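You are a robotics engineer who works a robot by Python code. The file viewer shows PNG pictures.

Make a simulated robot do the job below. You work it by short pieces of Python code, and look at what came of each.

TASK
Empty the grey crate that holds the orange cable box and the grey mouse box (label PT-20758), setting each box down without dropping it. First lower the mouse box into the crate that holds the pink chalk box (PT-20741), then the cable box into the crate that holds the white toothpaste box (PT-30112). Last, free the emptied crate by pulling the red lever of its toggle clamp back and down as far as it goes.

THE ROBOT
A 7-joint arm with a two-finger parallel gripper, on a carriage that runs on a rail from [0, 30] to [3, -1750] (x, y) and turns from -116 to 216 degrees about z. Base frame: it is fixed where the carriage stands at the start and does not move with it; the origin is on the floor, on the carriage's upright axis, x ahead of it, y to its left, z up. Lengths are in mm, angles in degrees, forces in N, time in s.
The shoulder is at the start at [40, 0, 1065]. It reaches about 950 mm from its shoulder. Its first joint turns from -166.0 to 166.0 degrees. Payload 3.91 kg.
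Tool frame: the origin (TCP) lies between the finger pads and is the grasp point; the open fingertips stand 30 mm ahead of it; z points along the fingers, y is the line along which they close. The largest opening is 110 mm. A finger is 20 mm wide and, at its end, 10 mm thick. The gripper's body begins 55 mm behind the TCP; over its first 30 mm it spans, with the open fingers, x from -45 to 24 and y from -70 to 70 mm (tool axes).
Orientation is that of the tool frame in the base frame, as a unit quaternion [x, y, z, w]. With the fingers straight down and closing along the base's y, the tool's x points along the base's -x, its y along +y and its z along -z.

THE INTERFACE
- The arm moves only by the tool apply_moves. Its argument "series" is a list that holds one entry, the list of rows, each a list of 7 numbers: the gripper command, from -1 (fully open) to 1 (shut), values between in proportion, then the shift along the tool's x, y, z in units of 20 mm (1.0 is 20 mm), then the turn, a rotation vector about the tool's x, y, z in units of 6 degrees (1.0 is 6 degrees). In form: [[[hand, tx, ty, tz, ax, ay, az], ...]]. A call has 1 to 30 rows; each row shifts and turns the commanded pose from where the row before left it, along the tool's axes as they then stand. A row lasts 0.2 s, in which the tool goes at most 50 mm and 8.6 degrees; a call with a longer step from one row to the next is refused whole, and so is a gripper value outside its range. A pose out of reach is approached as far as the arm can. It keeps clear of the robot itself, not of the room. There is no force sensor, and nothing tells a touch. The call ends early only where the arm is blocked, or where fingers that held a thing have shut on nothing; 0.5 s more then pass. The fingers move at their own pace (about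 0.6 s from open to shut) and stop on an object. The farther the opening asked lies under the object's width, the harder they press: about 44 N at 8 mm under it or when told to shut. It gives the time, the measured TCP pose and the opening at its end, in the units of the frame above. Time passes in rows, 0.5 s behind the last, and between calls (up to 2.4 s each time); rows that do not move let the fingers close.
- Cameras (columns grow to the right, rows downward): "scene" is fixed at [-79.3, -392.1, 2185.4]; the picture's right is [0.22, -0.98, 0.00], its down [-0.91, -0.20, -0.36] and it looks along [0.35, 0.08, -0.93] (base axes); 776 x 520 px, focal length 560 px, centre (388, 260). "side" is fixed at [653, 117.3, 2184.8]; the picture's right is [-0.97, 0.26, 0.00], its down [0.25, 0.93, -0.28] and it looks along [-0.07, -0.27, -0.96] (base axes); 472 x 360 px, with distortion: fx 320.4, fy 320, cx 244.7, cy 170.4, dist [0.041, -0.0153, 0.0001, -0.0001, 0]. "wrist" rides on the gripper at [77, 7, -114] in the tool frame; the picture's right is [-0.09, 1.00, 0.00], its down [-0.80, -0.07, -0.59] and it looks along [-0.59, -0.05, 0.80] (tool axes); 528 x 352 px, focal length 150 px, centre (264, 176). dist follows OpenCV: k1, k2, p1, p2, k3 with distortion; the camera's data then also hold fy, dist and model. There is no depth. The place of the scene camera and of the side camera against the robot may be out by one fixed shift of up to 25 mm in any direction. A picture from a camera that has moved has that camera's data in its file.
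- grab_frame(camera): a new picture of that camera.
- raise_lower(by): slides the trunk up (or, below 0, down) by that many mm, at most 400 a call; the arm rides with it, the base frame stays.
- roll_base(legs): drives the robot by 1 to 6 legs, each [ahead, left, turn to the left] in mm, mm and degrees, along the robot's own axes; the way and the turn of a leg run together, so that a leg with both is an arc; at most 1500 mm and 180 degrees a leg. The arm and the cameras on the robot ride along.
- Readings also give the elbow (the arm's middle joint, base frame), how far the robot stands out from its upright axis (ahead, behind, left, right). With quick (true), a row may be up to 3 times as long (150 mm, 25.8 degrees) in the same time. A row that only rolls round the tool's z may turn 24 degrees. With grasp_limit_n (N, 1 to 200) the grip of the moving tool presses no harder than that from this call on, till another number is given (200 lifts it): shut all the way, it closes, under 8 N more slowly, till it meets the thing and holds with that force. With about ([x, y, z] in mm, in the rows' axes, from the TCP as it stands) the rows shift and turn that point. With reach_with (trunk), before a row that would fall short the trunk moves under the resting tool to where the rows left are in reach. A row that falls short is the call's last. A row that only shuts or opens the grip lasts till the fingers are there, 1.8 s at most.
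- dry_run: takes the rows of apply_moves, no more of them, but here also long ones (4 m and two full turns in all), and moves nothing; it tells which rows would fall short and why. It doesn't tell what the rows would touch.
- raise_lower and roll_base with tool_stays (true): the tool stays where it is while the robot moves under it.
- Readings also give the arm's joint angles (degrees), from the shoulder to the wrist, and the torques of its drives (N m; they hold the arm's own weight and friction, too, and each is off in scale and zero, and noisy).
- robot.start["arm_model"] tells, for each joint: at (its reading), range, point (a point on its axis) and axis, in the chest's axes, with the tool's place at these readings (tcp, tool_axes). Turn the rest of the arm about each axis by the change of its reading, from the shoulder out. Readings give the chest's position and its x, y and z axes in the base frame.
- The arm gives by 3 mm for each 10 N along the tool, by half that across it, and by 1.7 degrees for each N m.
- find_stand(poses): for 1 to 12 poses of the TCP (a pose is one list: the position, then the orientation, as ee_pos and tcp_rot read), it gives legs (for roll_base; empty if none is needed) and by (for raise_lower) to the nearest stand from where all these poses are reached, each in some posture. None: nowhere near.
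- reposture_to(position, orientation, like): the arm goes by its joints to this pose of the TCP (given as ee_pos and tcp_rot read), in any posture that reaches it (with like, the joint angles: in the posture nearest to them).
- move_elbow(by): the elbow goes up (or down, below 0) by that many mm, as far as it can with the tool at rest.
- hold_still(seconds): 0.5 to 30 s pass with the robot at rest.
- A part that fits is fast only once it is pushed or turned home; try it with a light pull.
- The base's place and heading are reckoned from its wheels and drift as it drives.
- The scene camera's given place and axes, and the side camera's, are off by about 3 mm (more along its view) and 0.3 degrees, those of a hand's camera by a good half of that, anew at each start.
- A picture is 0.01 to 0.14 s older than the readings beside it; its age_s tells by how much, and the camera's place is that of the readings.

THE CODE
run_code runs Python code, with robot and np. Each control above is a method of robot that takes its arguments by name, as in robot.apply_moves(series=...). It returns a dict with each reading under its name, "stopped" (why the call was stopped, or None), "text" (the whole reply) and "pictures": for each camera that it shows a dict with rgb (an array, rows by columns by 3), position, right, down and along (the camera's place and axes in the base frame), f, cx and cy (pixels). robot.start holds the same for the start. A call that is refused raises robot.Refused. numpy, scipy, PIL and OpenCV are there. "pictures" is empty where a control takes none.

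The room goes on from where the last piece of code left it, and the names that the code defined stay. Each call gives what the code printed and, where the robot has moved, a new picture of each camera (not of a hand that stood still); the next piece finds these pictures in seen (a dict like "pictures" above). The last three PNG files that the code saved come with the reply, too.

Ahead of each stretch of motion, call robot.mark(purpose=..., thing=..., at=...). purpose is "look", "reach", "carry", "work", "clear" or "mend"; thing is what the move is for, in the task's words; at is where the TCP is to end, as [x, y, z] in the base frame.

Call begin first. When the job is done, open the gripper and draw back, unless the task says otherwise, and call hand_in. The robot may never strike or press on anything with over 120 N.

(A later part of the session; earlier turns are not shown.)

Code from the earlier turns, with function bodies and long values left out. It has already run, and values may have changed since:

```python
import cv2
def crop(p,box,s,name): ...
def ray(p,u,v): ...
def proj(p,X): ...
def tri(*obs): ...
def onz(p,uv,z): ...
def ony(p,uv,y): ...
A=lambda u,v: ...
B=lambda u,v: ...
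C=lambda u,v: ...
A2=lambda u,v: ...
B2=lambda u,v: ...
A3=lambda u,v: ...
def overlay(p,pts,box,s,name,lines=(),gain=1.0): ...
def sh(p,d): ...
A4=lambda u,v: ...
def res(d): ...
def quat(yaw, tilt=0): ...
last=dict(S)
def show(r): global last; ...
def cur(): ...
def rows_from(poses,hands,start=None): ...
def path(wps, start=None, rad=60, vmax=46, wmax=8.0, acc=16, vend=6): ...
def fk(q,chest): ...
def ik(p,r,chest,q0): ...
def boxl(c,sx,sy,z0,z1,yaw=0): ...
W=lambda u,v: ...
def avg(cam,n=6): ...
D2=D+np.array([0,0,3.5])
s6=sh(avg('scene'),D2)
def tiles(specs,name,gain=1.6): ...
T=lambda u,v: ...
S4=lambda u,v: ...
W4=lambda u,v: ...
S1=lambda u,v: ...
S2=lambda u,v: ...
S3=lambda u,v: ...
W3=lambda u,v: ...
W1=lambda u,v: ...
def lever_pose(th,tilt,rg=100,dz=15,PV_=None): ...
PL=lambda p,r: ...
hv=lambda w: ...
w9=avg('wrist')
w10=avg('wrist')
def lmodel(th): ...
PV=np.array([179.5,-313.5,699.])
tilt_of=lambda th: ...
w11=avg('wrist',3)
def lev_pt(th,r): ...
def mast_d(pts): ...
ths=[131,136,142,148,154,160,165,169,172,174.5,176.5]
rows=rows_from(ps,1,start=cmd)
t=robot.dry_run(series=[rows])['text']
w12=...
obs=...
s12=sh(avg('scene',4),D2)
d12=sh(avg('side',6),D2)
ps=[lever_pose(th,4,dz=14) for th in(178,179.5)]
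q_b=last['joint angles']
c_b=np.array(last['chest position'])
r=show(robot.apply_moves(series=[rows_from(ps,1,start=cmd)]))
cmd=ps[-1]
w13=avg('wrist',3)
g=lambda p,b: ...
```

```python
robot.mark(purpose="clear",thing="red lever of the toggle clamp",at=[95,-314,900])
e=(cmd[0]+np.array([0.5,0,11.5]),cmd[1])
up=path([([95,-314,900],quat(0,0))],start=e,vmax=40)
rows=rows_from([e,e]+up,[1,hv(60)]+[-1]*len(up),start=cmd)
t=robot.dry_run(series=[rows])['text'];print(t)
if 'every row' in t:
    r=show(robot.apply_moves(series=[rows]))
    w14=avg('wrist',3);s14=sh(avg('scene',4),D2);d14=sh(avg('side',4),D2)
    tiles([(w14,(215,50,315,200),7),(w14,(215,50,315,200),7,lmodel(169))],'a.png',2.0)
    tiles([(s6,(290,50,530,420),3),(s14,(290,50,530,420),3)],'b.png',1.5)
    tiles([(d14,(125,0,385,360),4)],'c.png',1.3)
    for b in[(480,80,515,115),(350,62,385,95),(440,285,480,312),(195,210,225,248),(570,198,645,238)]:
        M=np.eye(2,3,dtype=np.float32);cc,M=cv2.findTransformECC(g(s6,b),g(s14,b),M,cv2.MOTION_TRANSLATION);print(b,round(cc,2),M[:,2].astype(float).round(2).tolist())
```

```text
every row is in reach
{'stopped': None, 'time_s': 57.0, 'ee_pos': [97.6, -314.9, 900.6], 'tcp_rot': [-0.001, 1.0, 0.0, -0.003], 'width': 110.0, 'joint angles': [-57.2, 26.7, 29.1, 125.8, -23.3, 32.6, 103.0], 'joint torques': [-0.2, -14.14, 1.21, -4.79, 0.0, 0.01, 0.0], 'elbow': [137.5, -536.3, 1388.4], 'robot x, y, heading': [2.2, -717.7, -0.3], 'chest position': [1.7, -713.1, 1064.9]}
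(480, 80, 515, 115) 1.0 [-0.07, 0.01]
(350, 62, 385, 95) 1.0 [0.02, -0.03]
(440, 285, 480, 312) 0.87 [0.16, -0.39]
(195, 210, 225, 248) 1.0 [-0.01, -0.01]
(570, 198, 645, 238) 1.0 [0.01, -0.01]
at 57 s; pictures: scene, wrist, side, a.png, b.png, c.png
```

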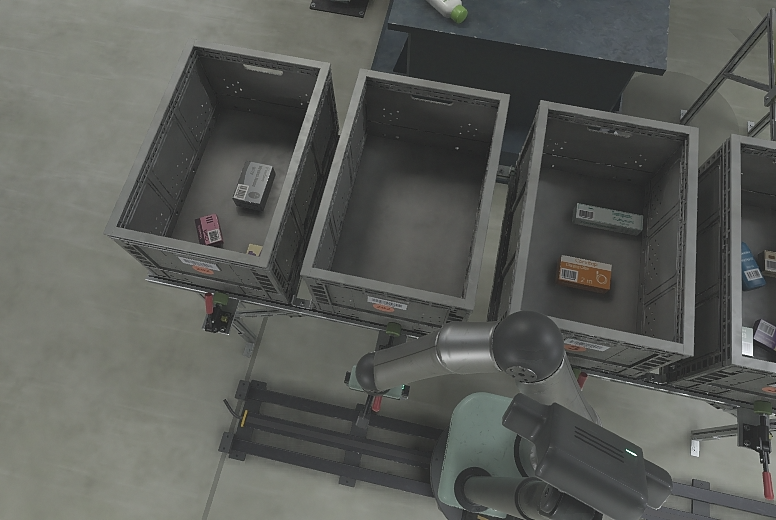

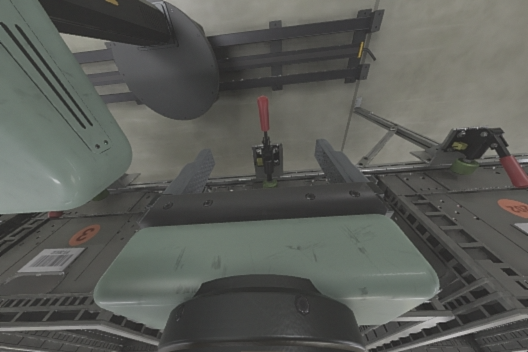

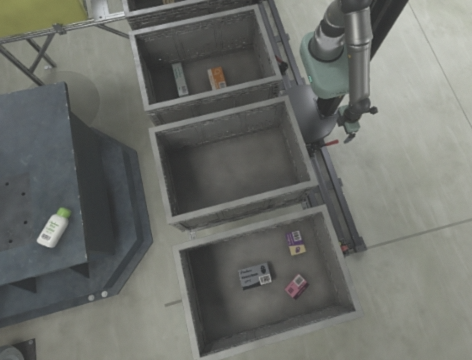

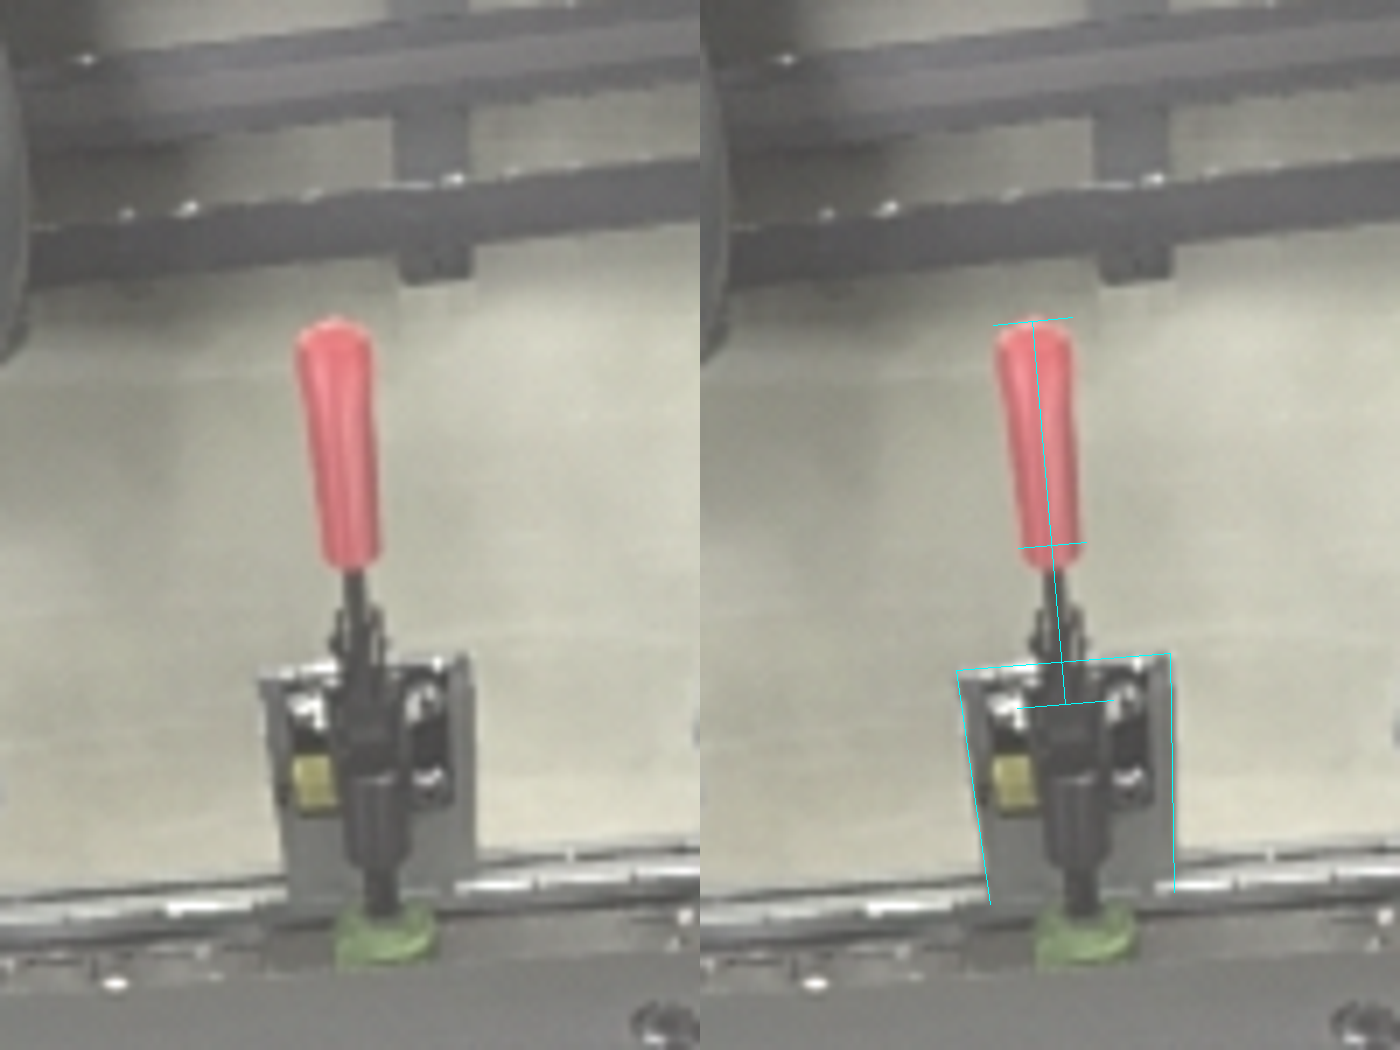

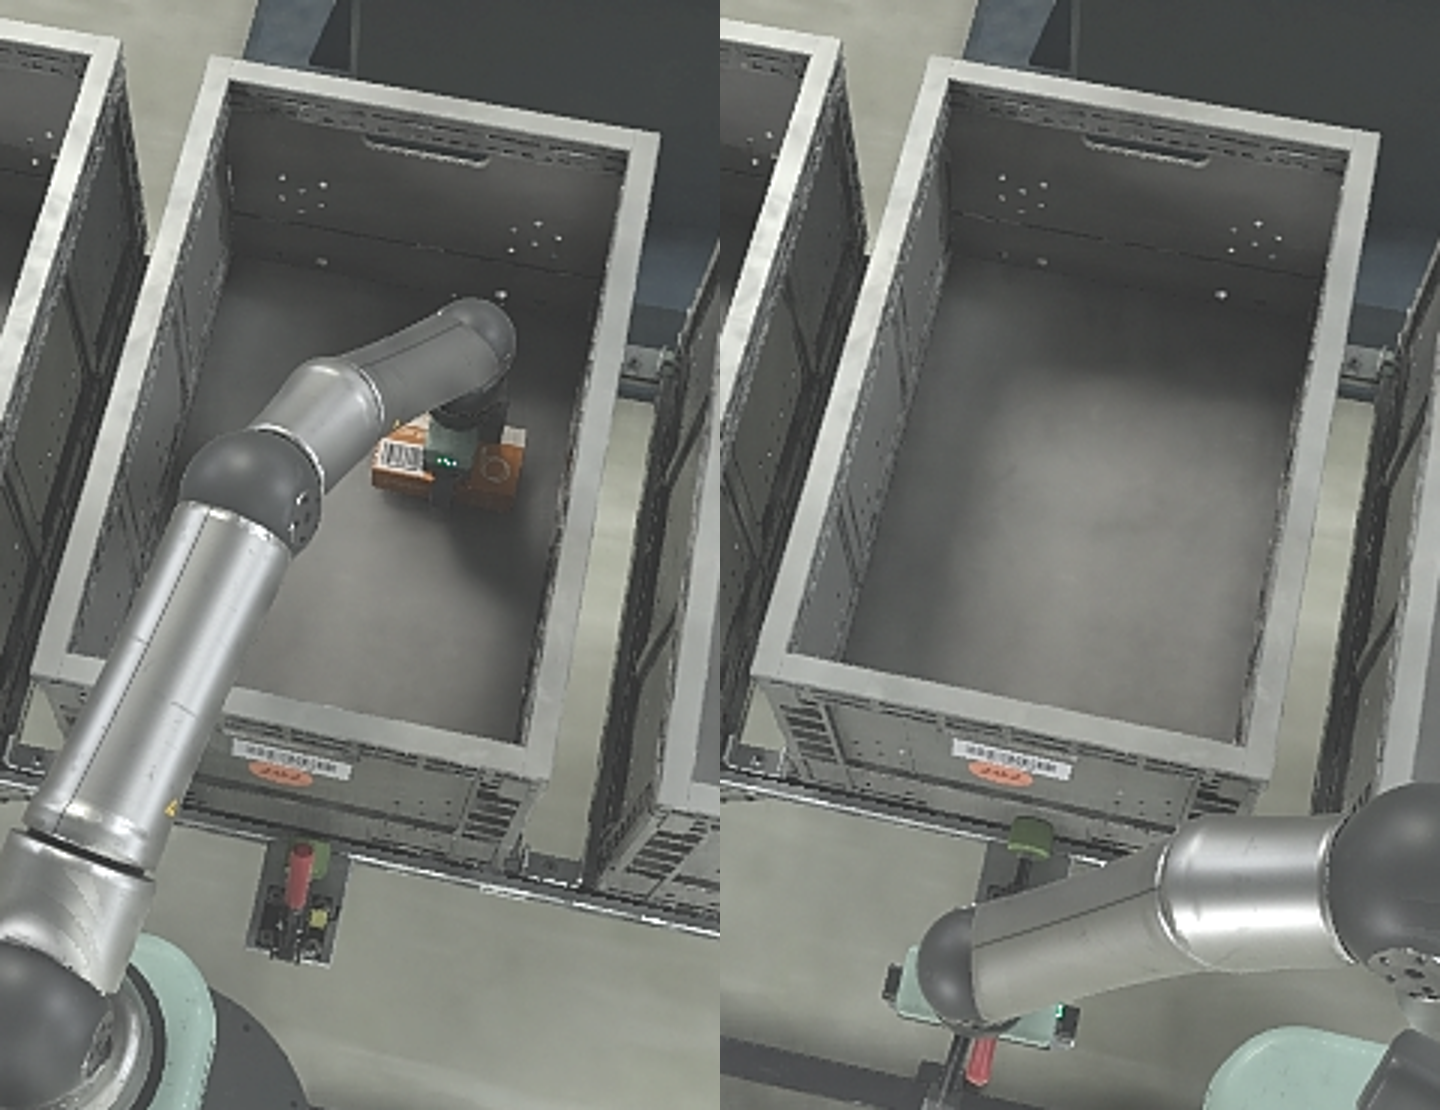

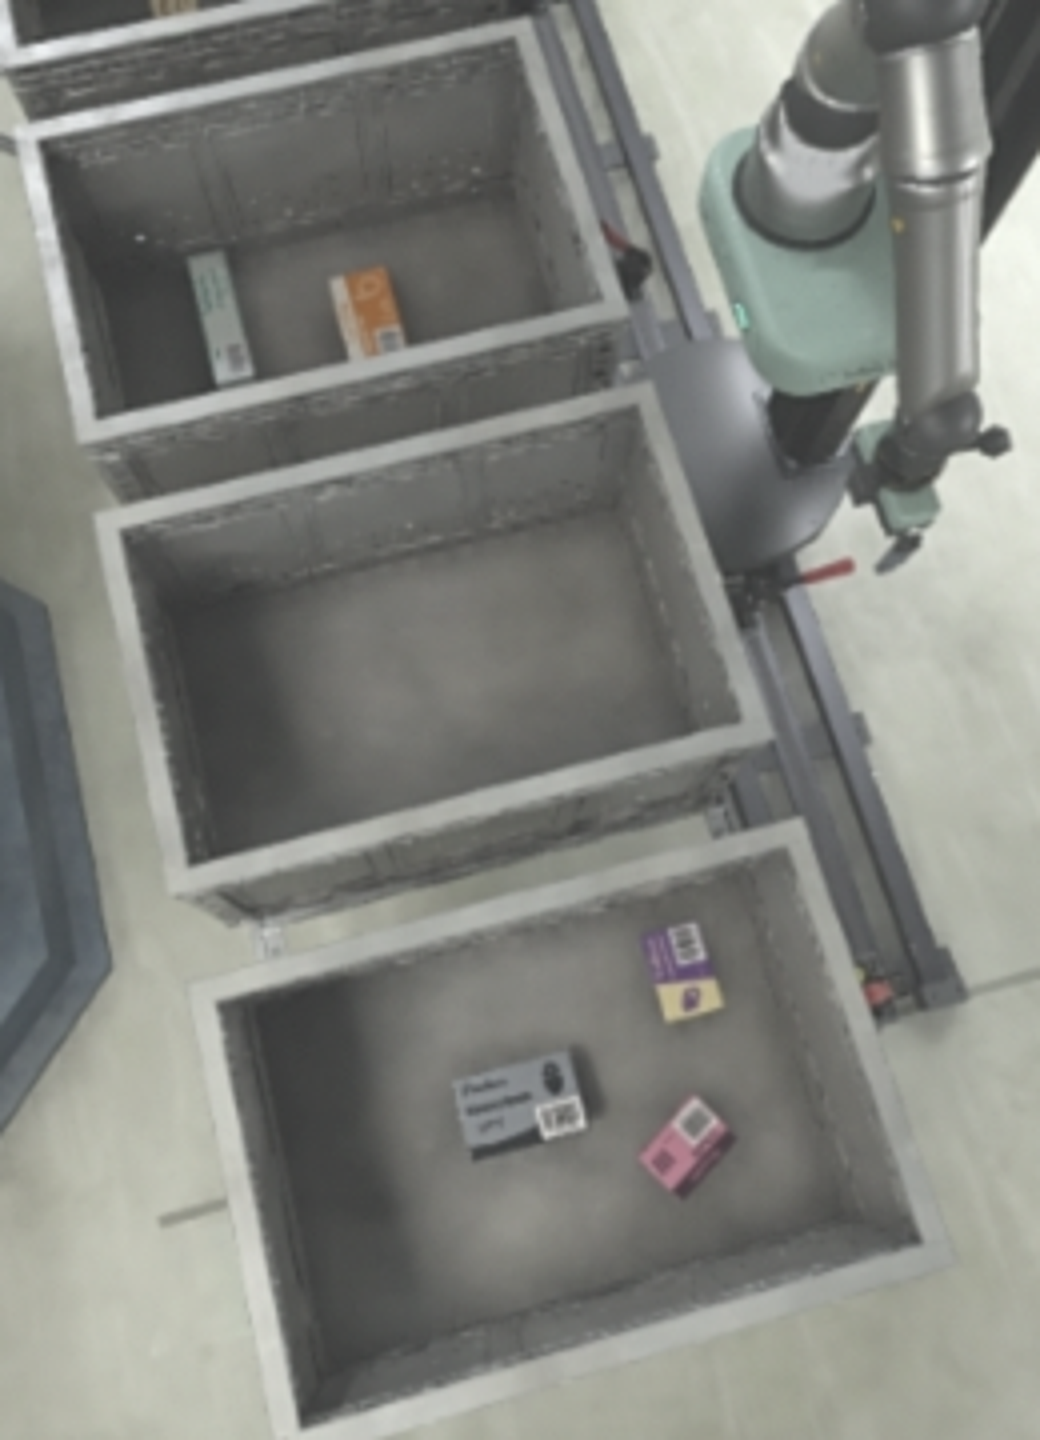

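```python
X,e_=tri((s14,(290+(977-720)/3,50+1081/3)),(d14,(125+853/4,566/4)),(w14,(215+334/7,50+330/7)))
v=X-PV;print(X,e_,np.degrees(np.arctan2(v[2],v[0])))
print('pad rear edge before/after',onz(s6,S2(800,225),712),onz(s14,(355+38.0,315+19.5),712))
tiles([(w11,(0,215,90,295),8),(w14,(10,215,110,285),8)],'a.png',1.6)
```

```text
[  64.6 -313.8  712.8] [1.7 1.7 0.9] 173.1585203352687
pad rear edge before/after [ 247.3 -326.4  712. ] [ 267.4 -316.6  712. ]
at 57 s; pictures: a.png
```

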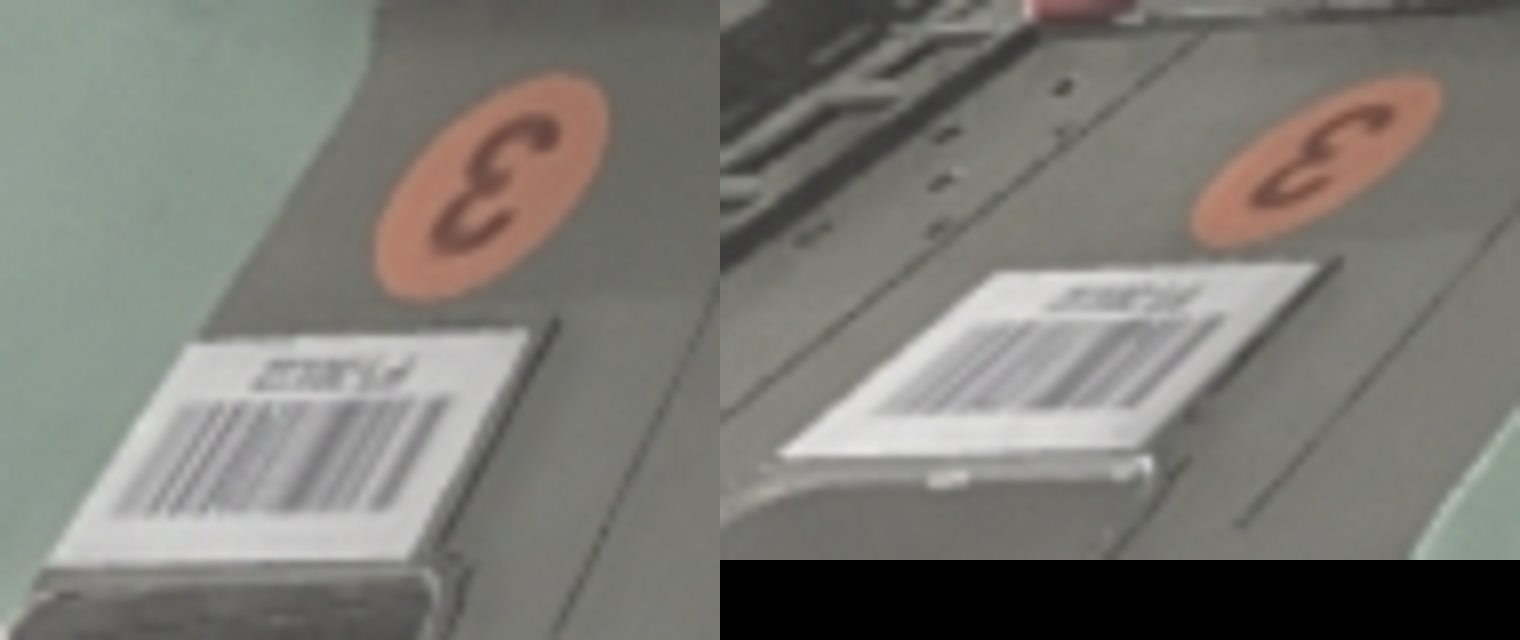

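Request:
hand_in()

```text
Handed in.
```

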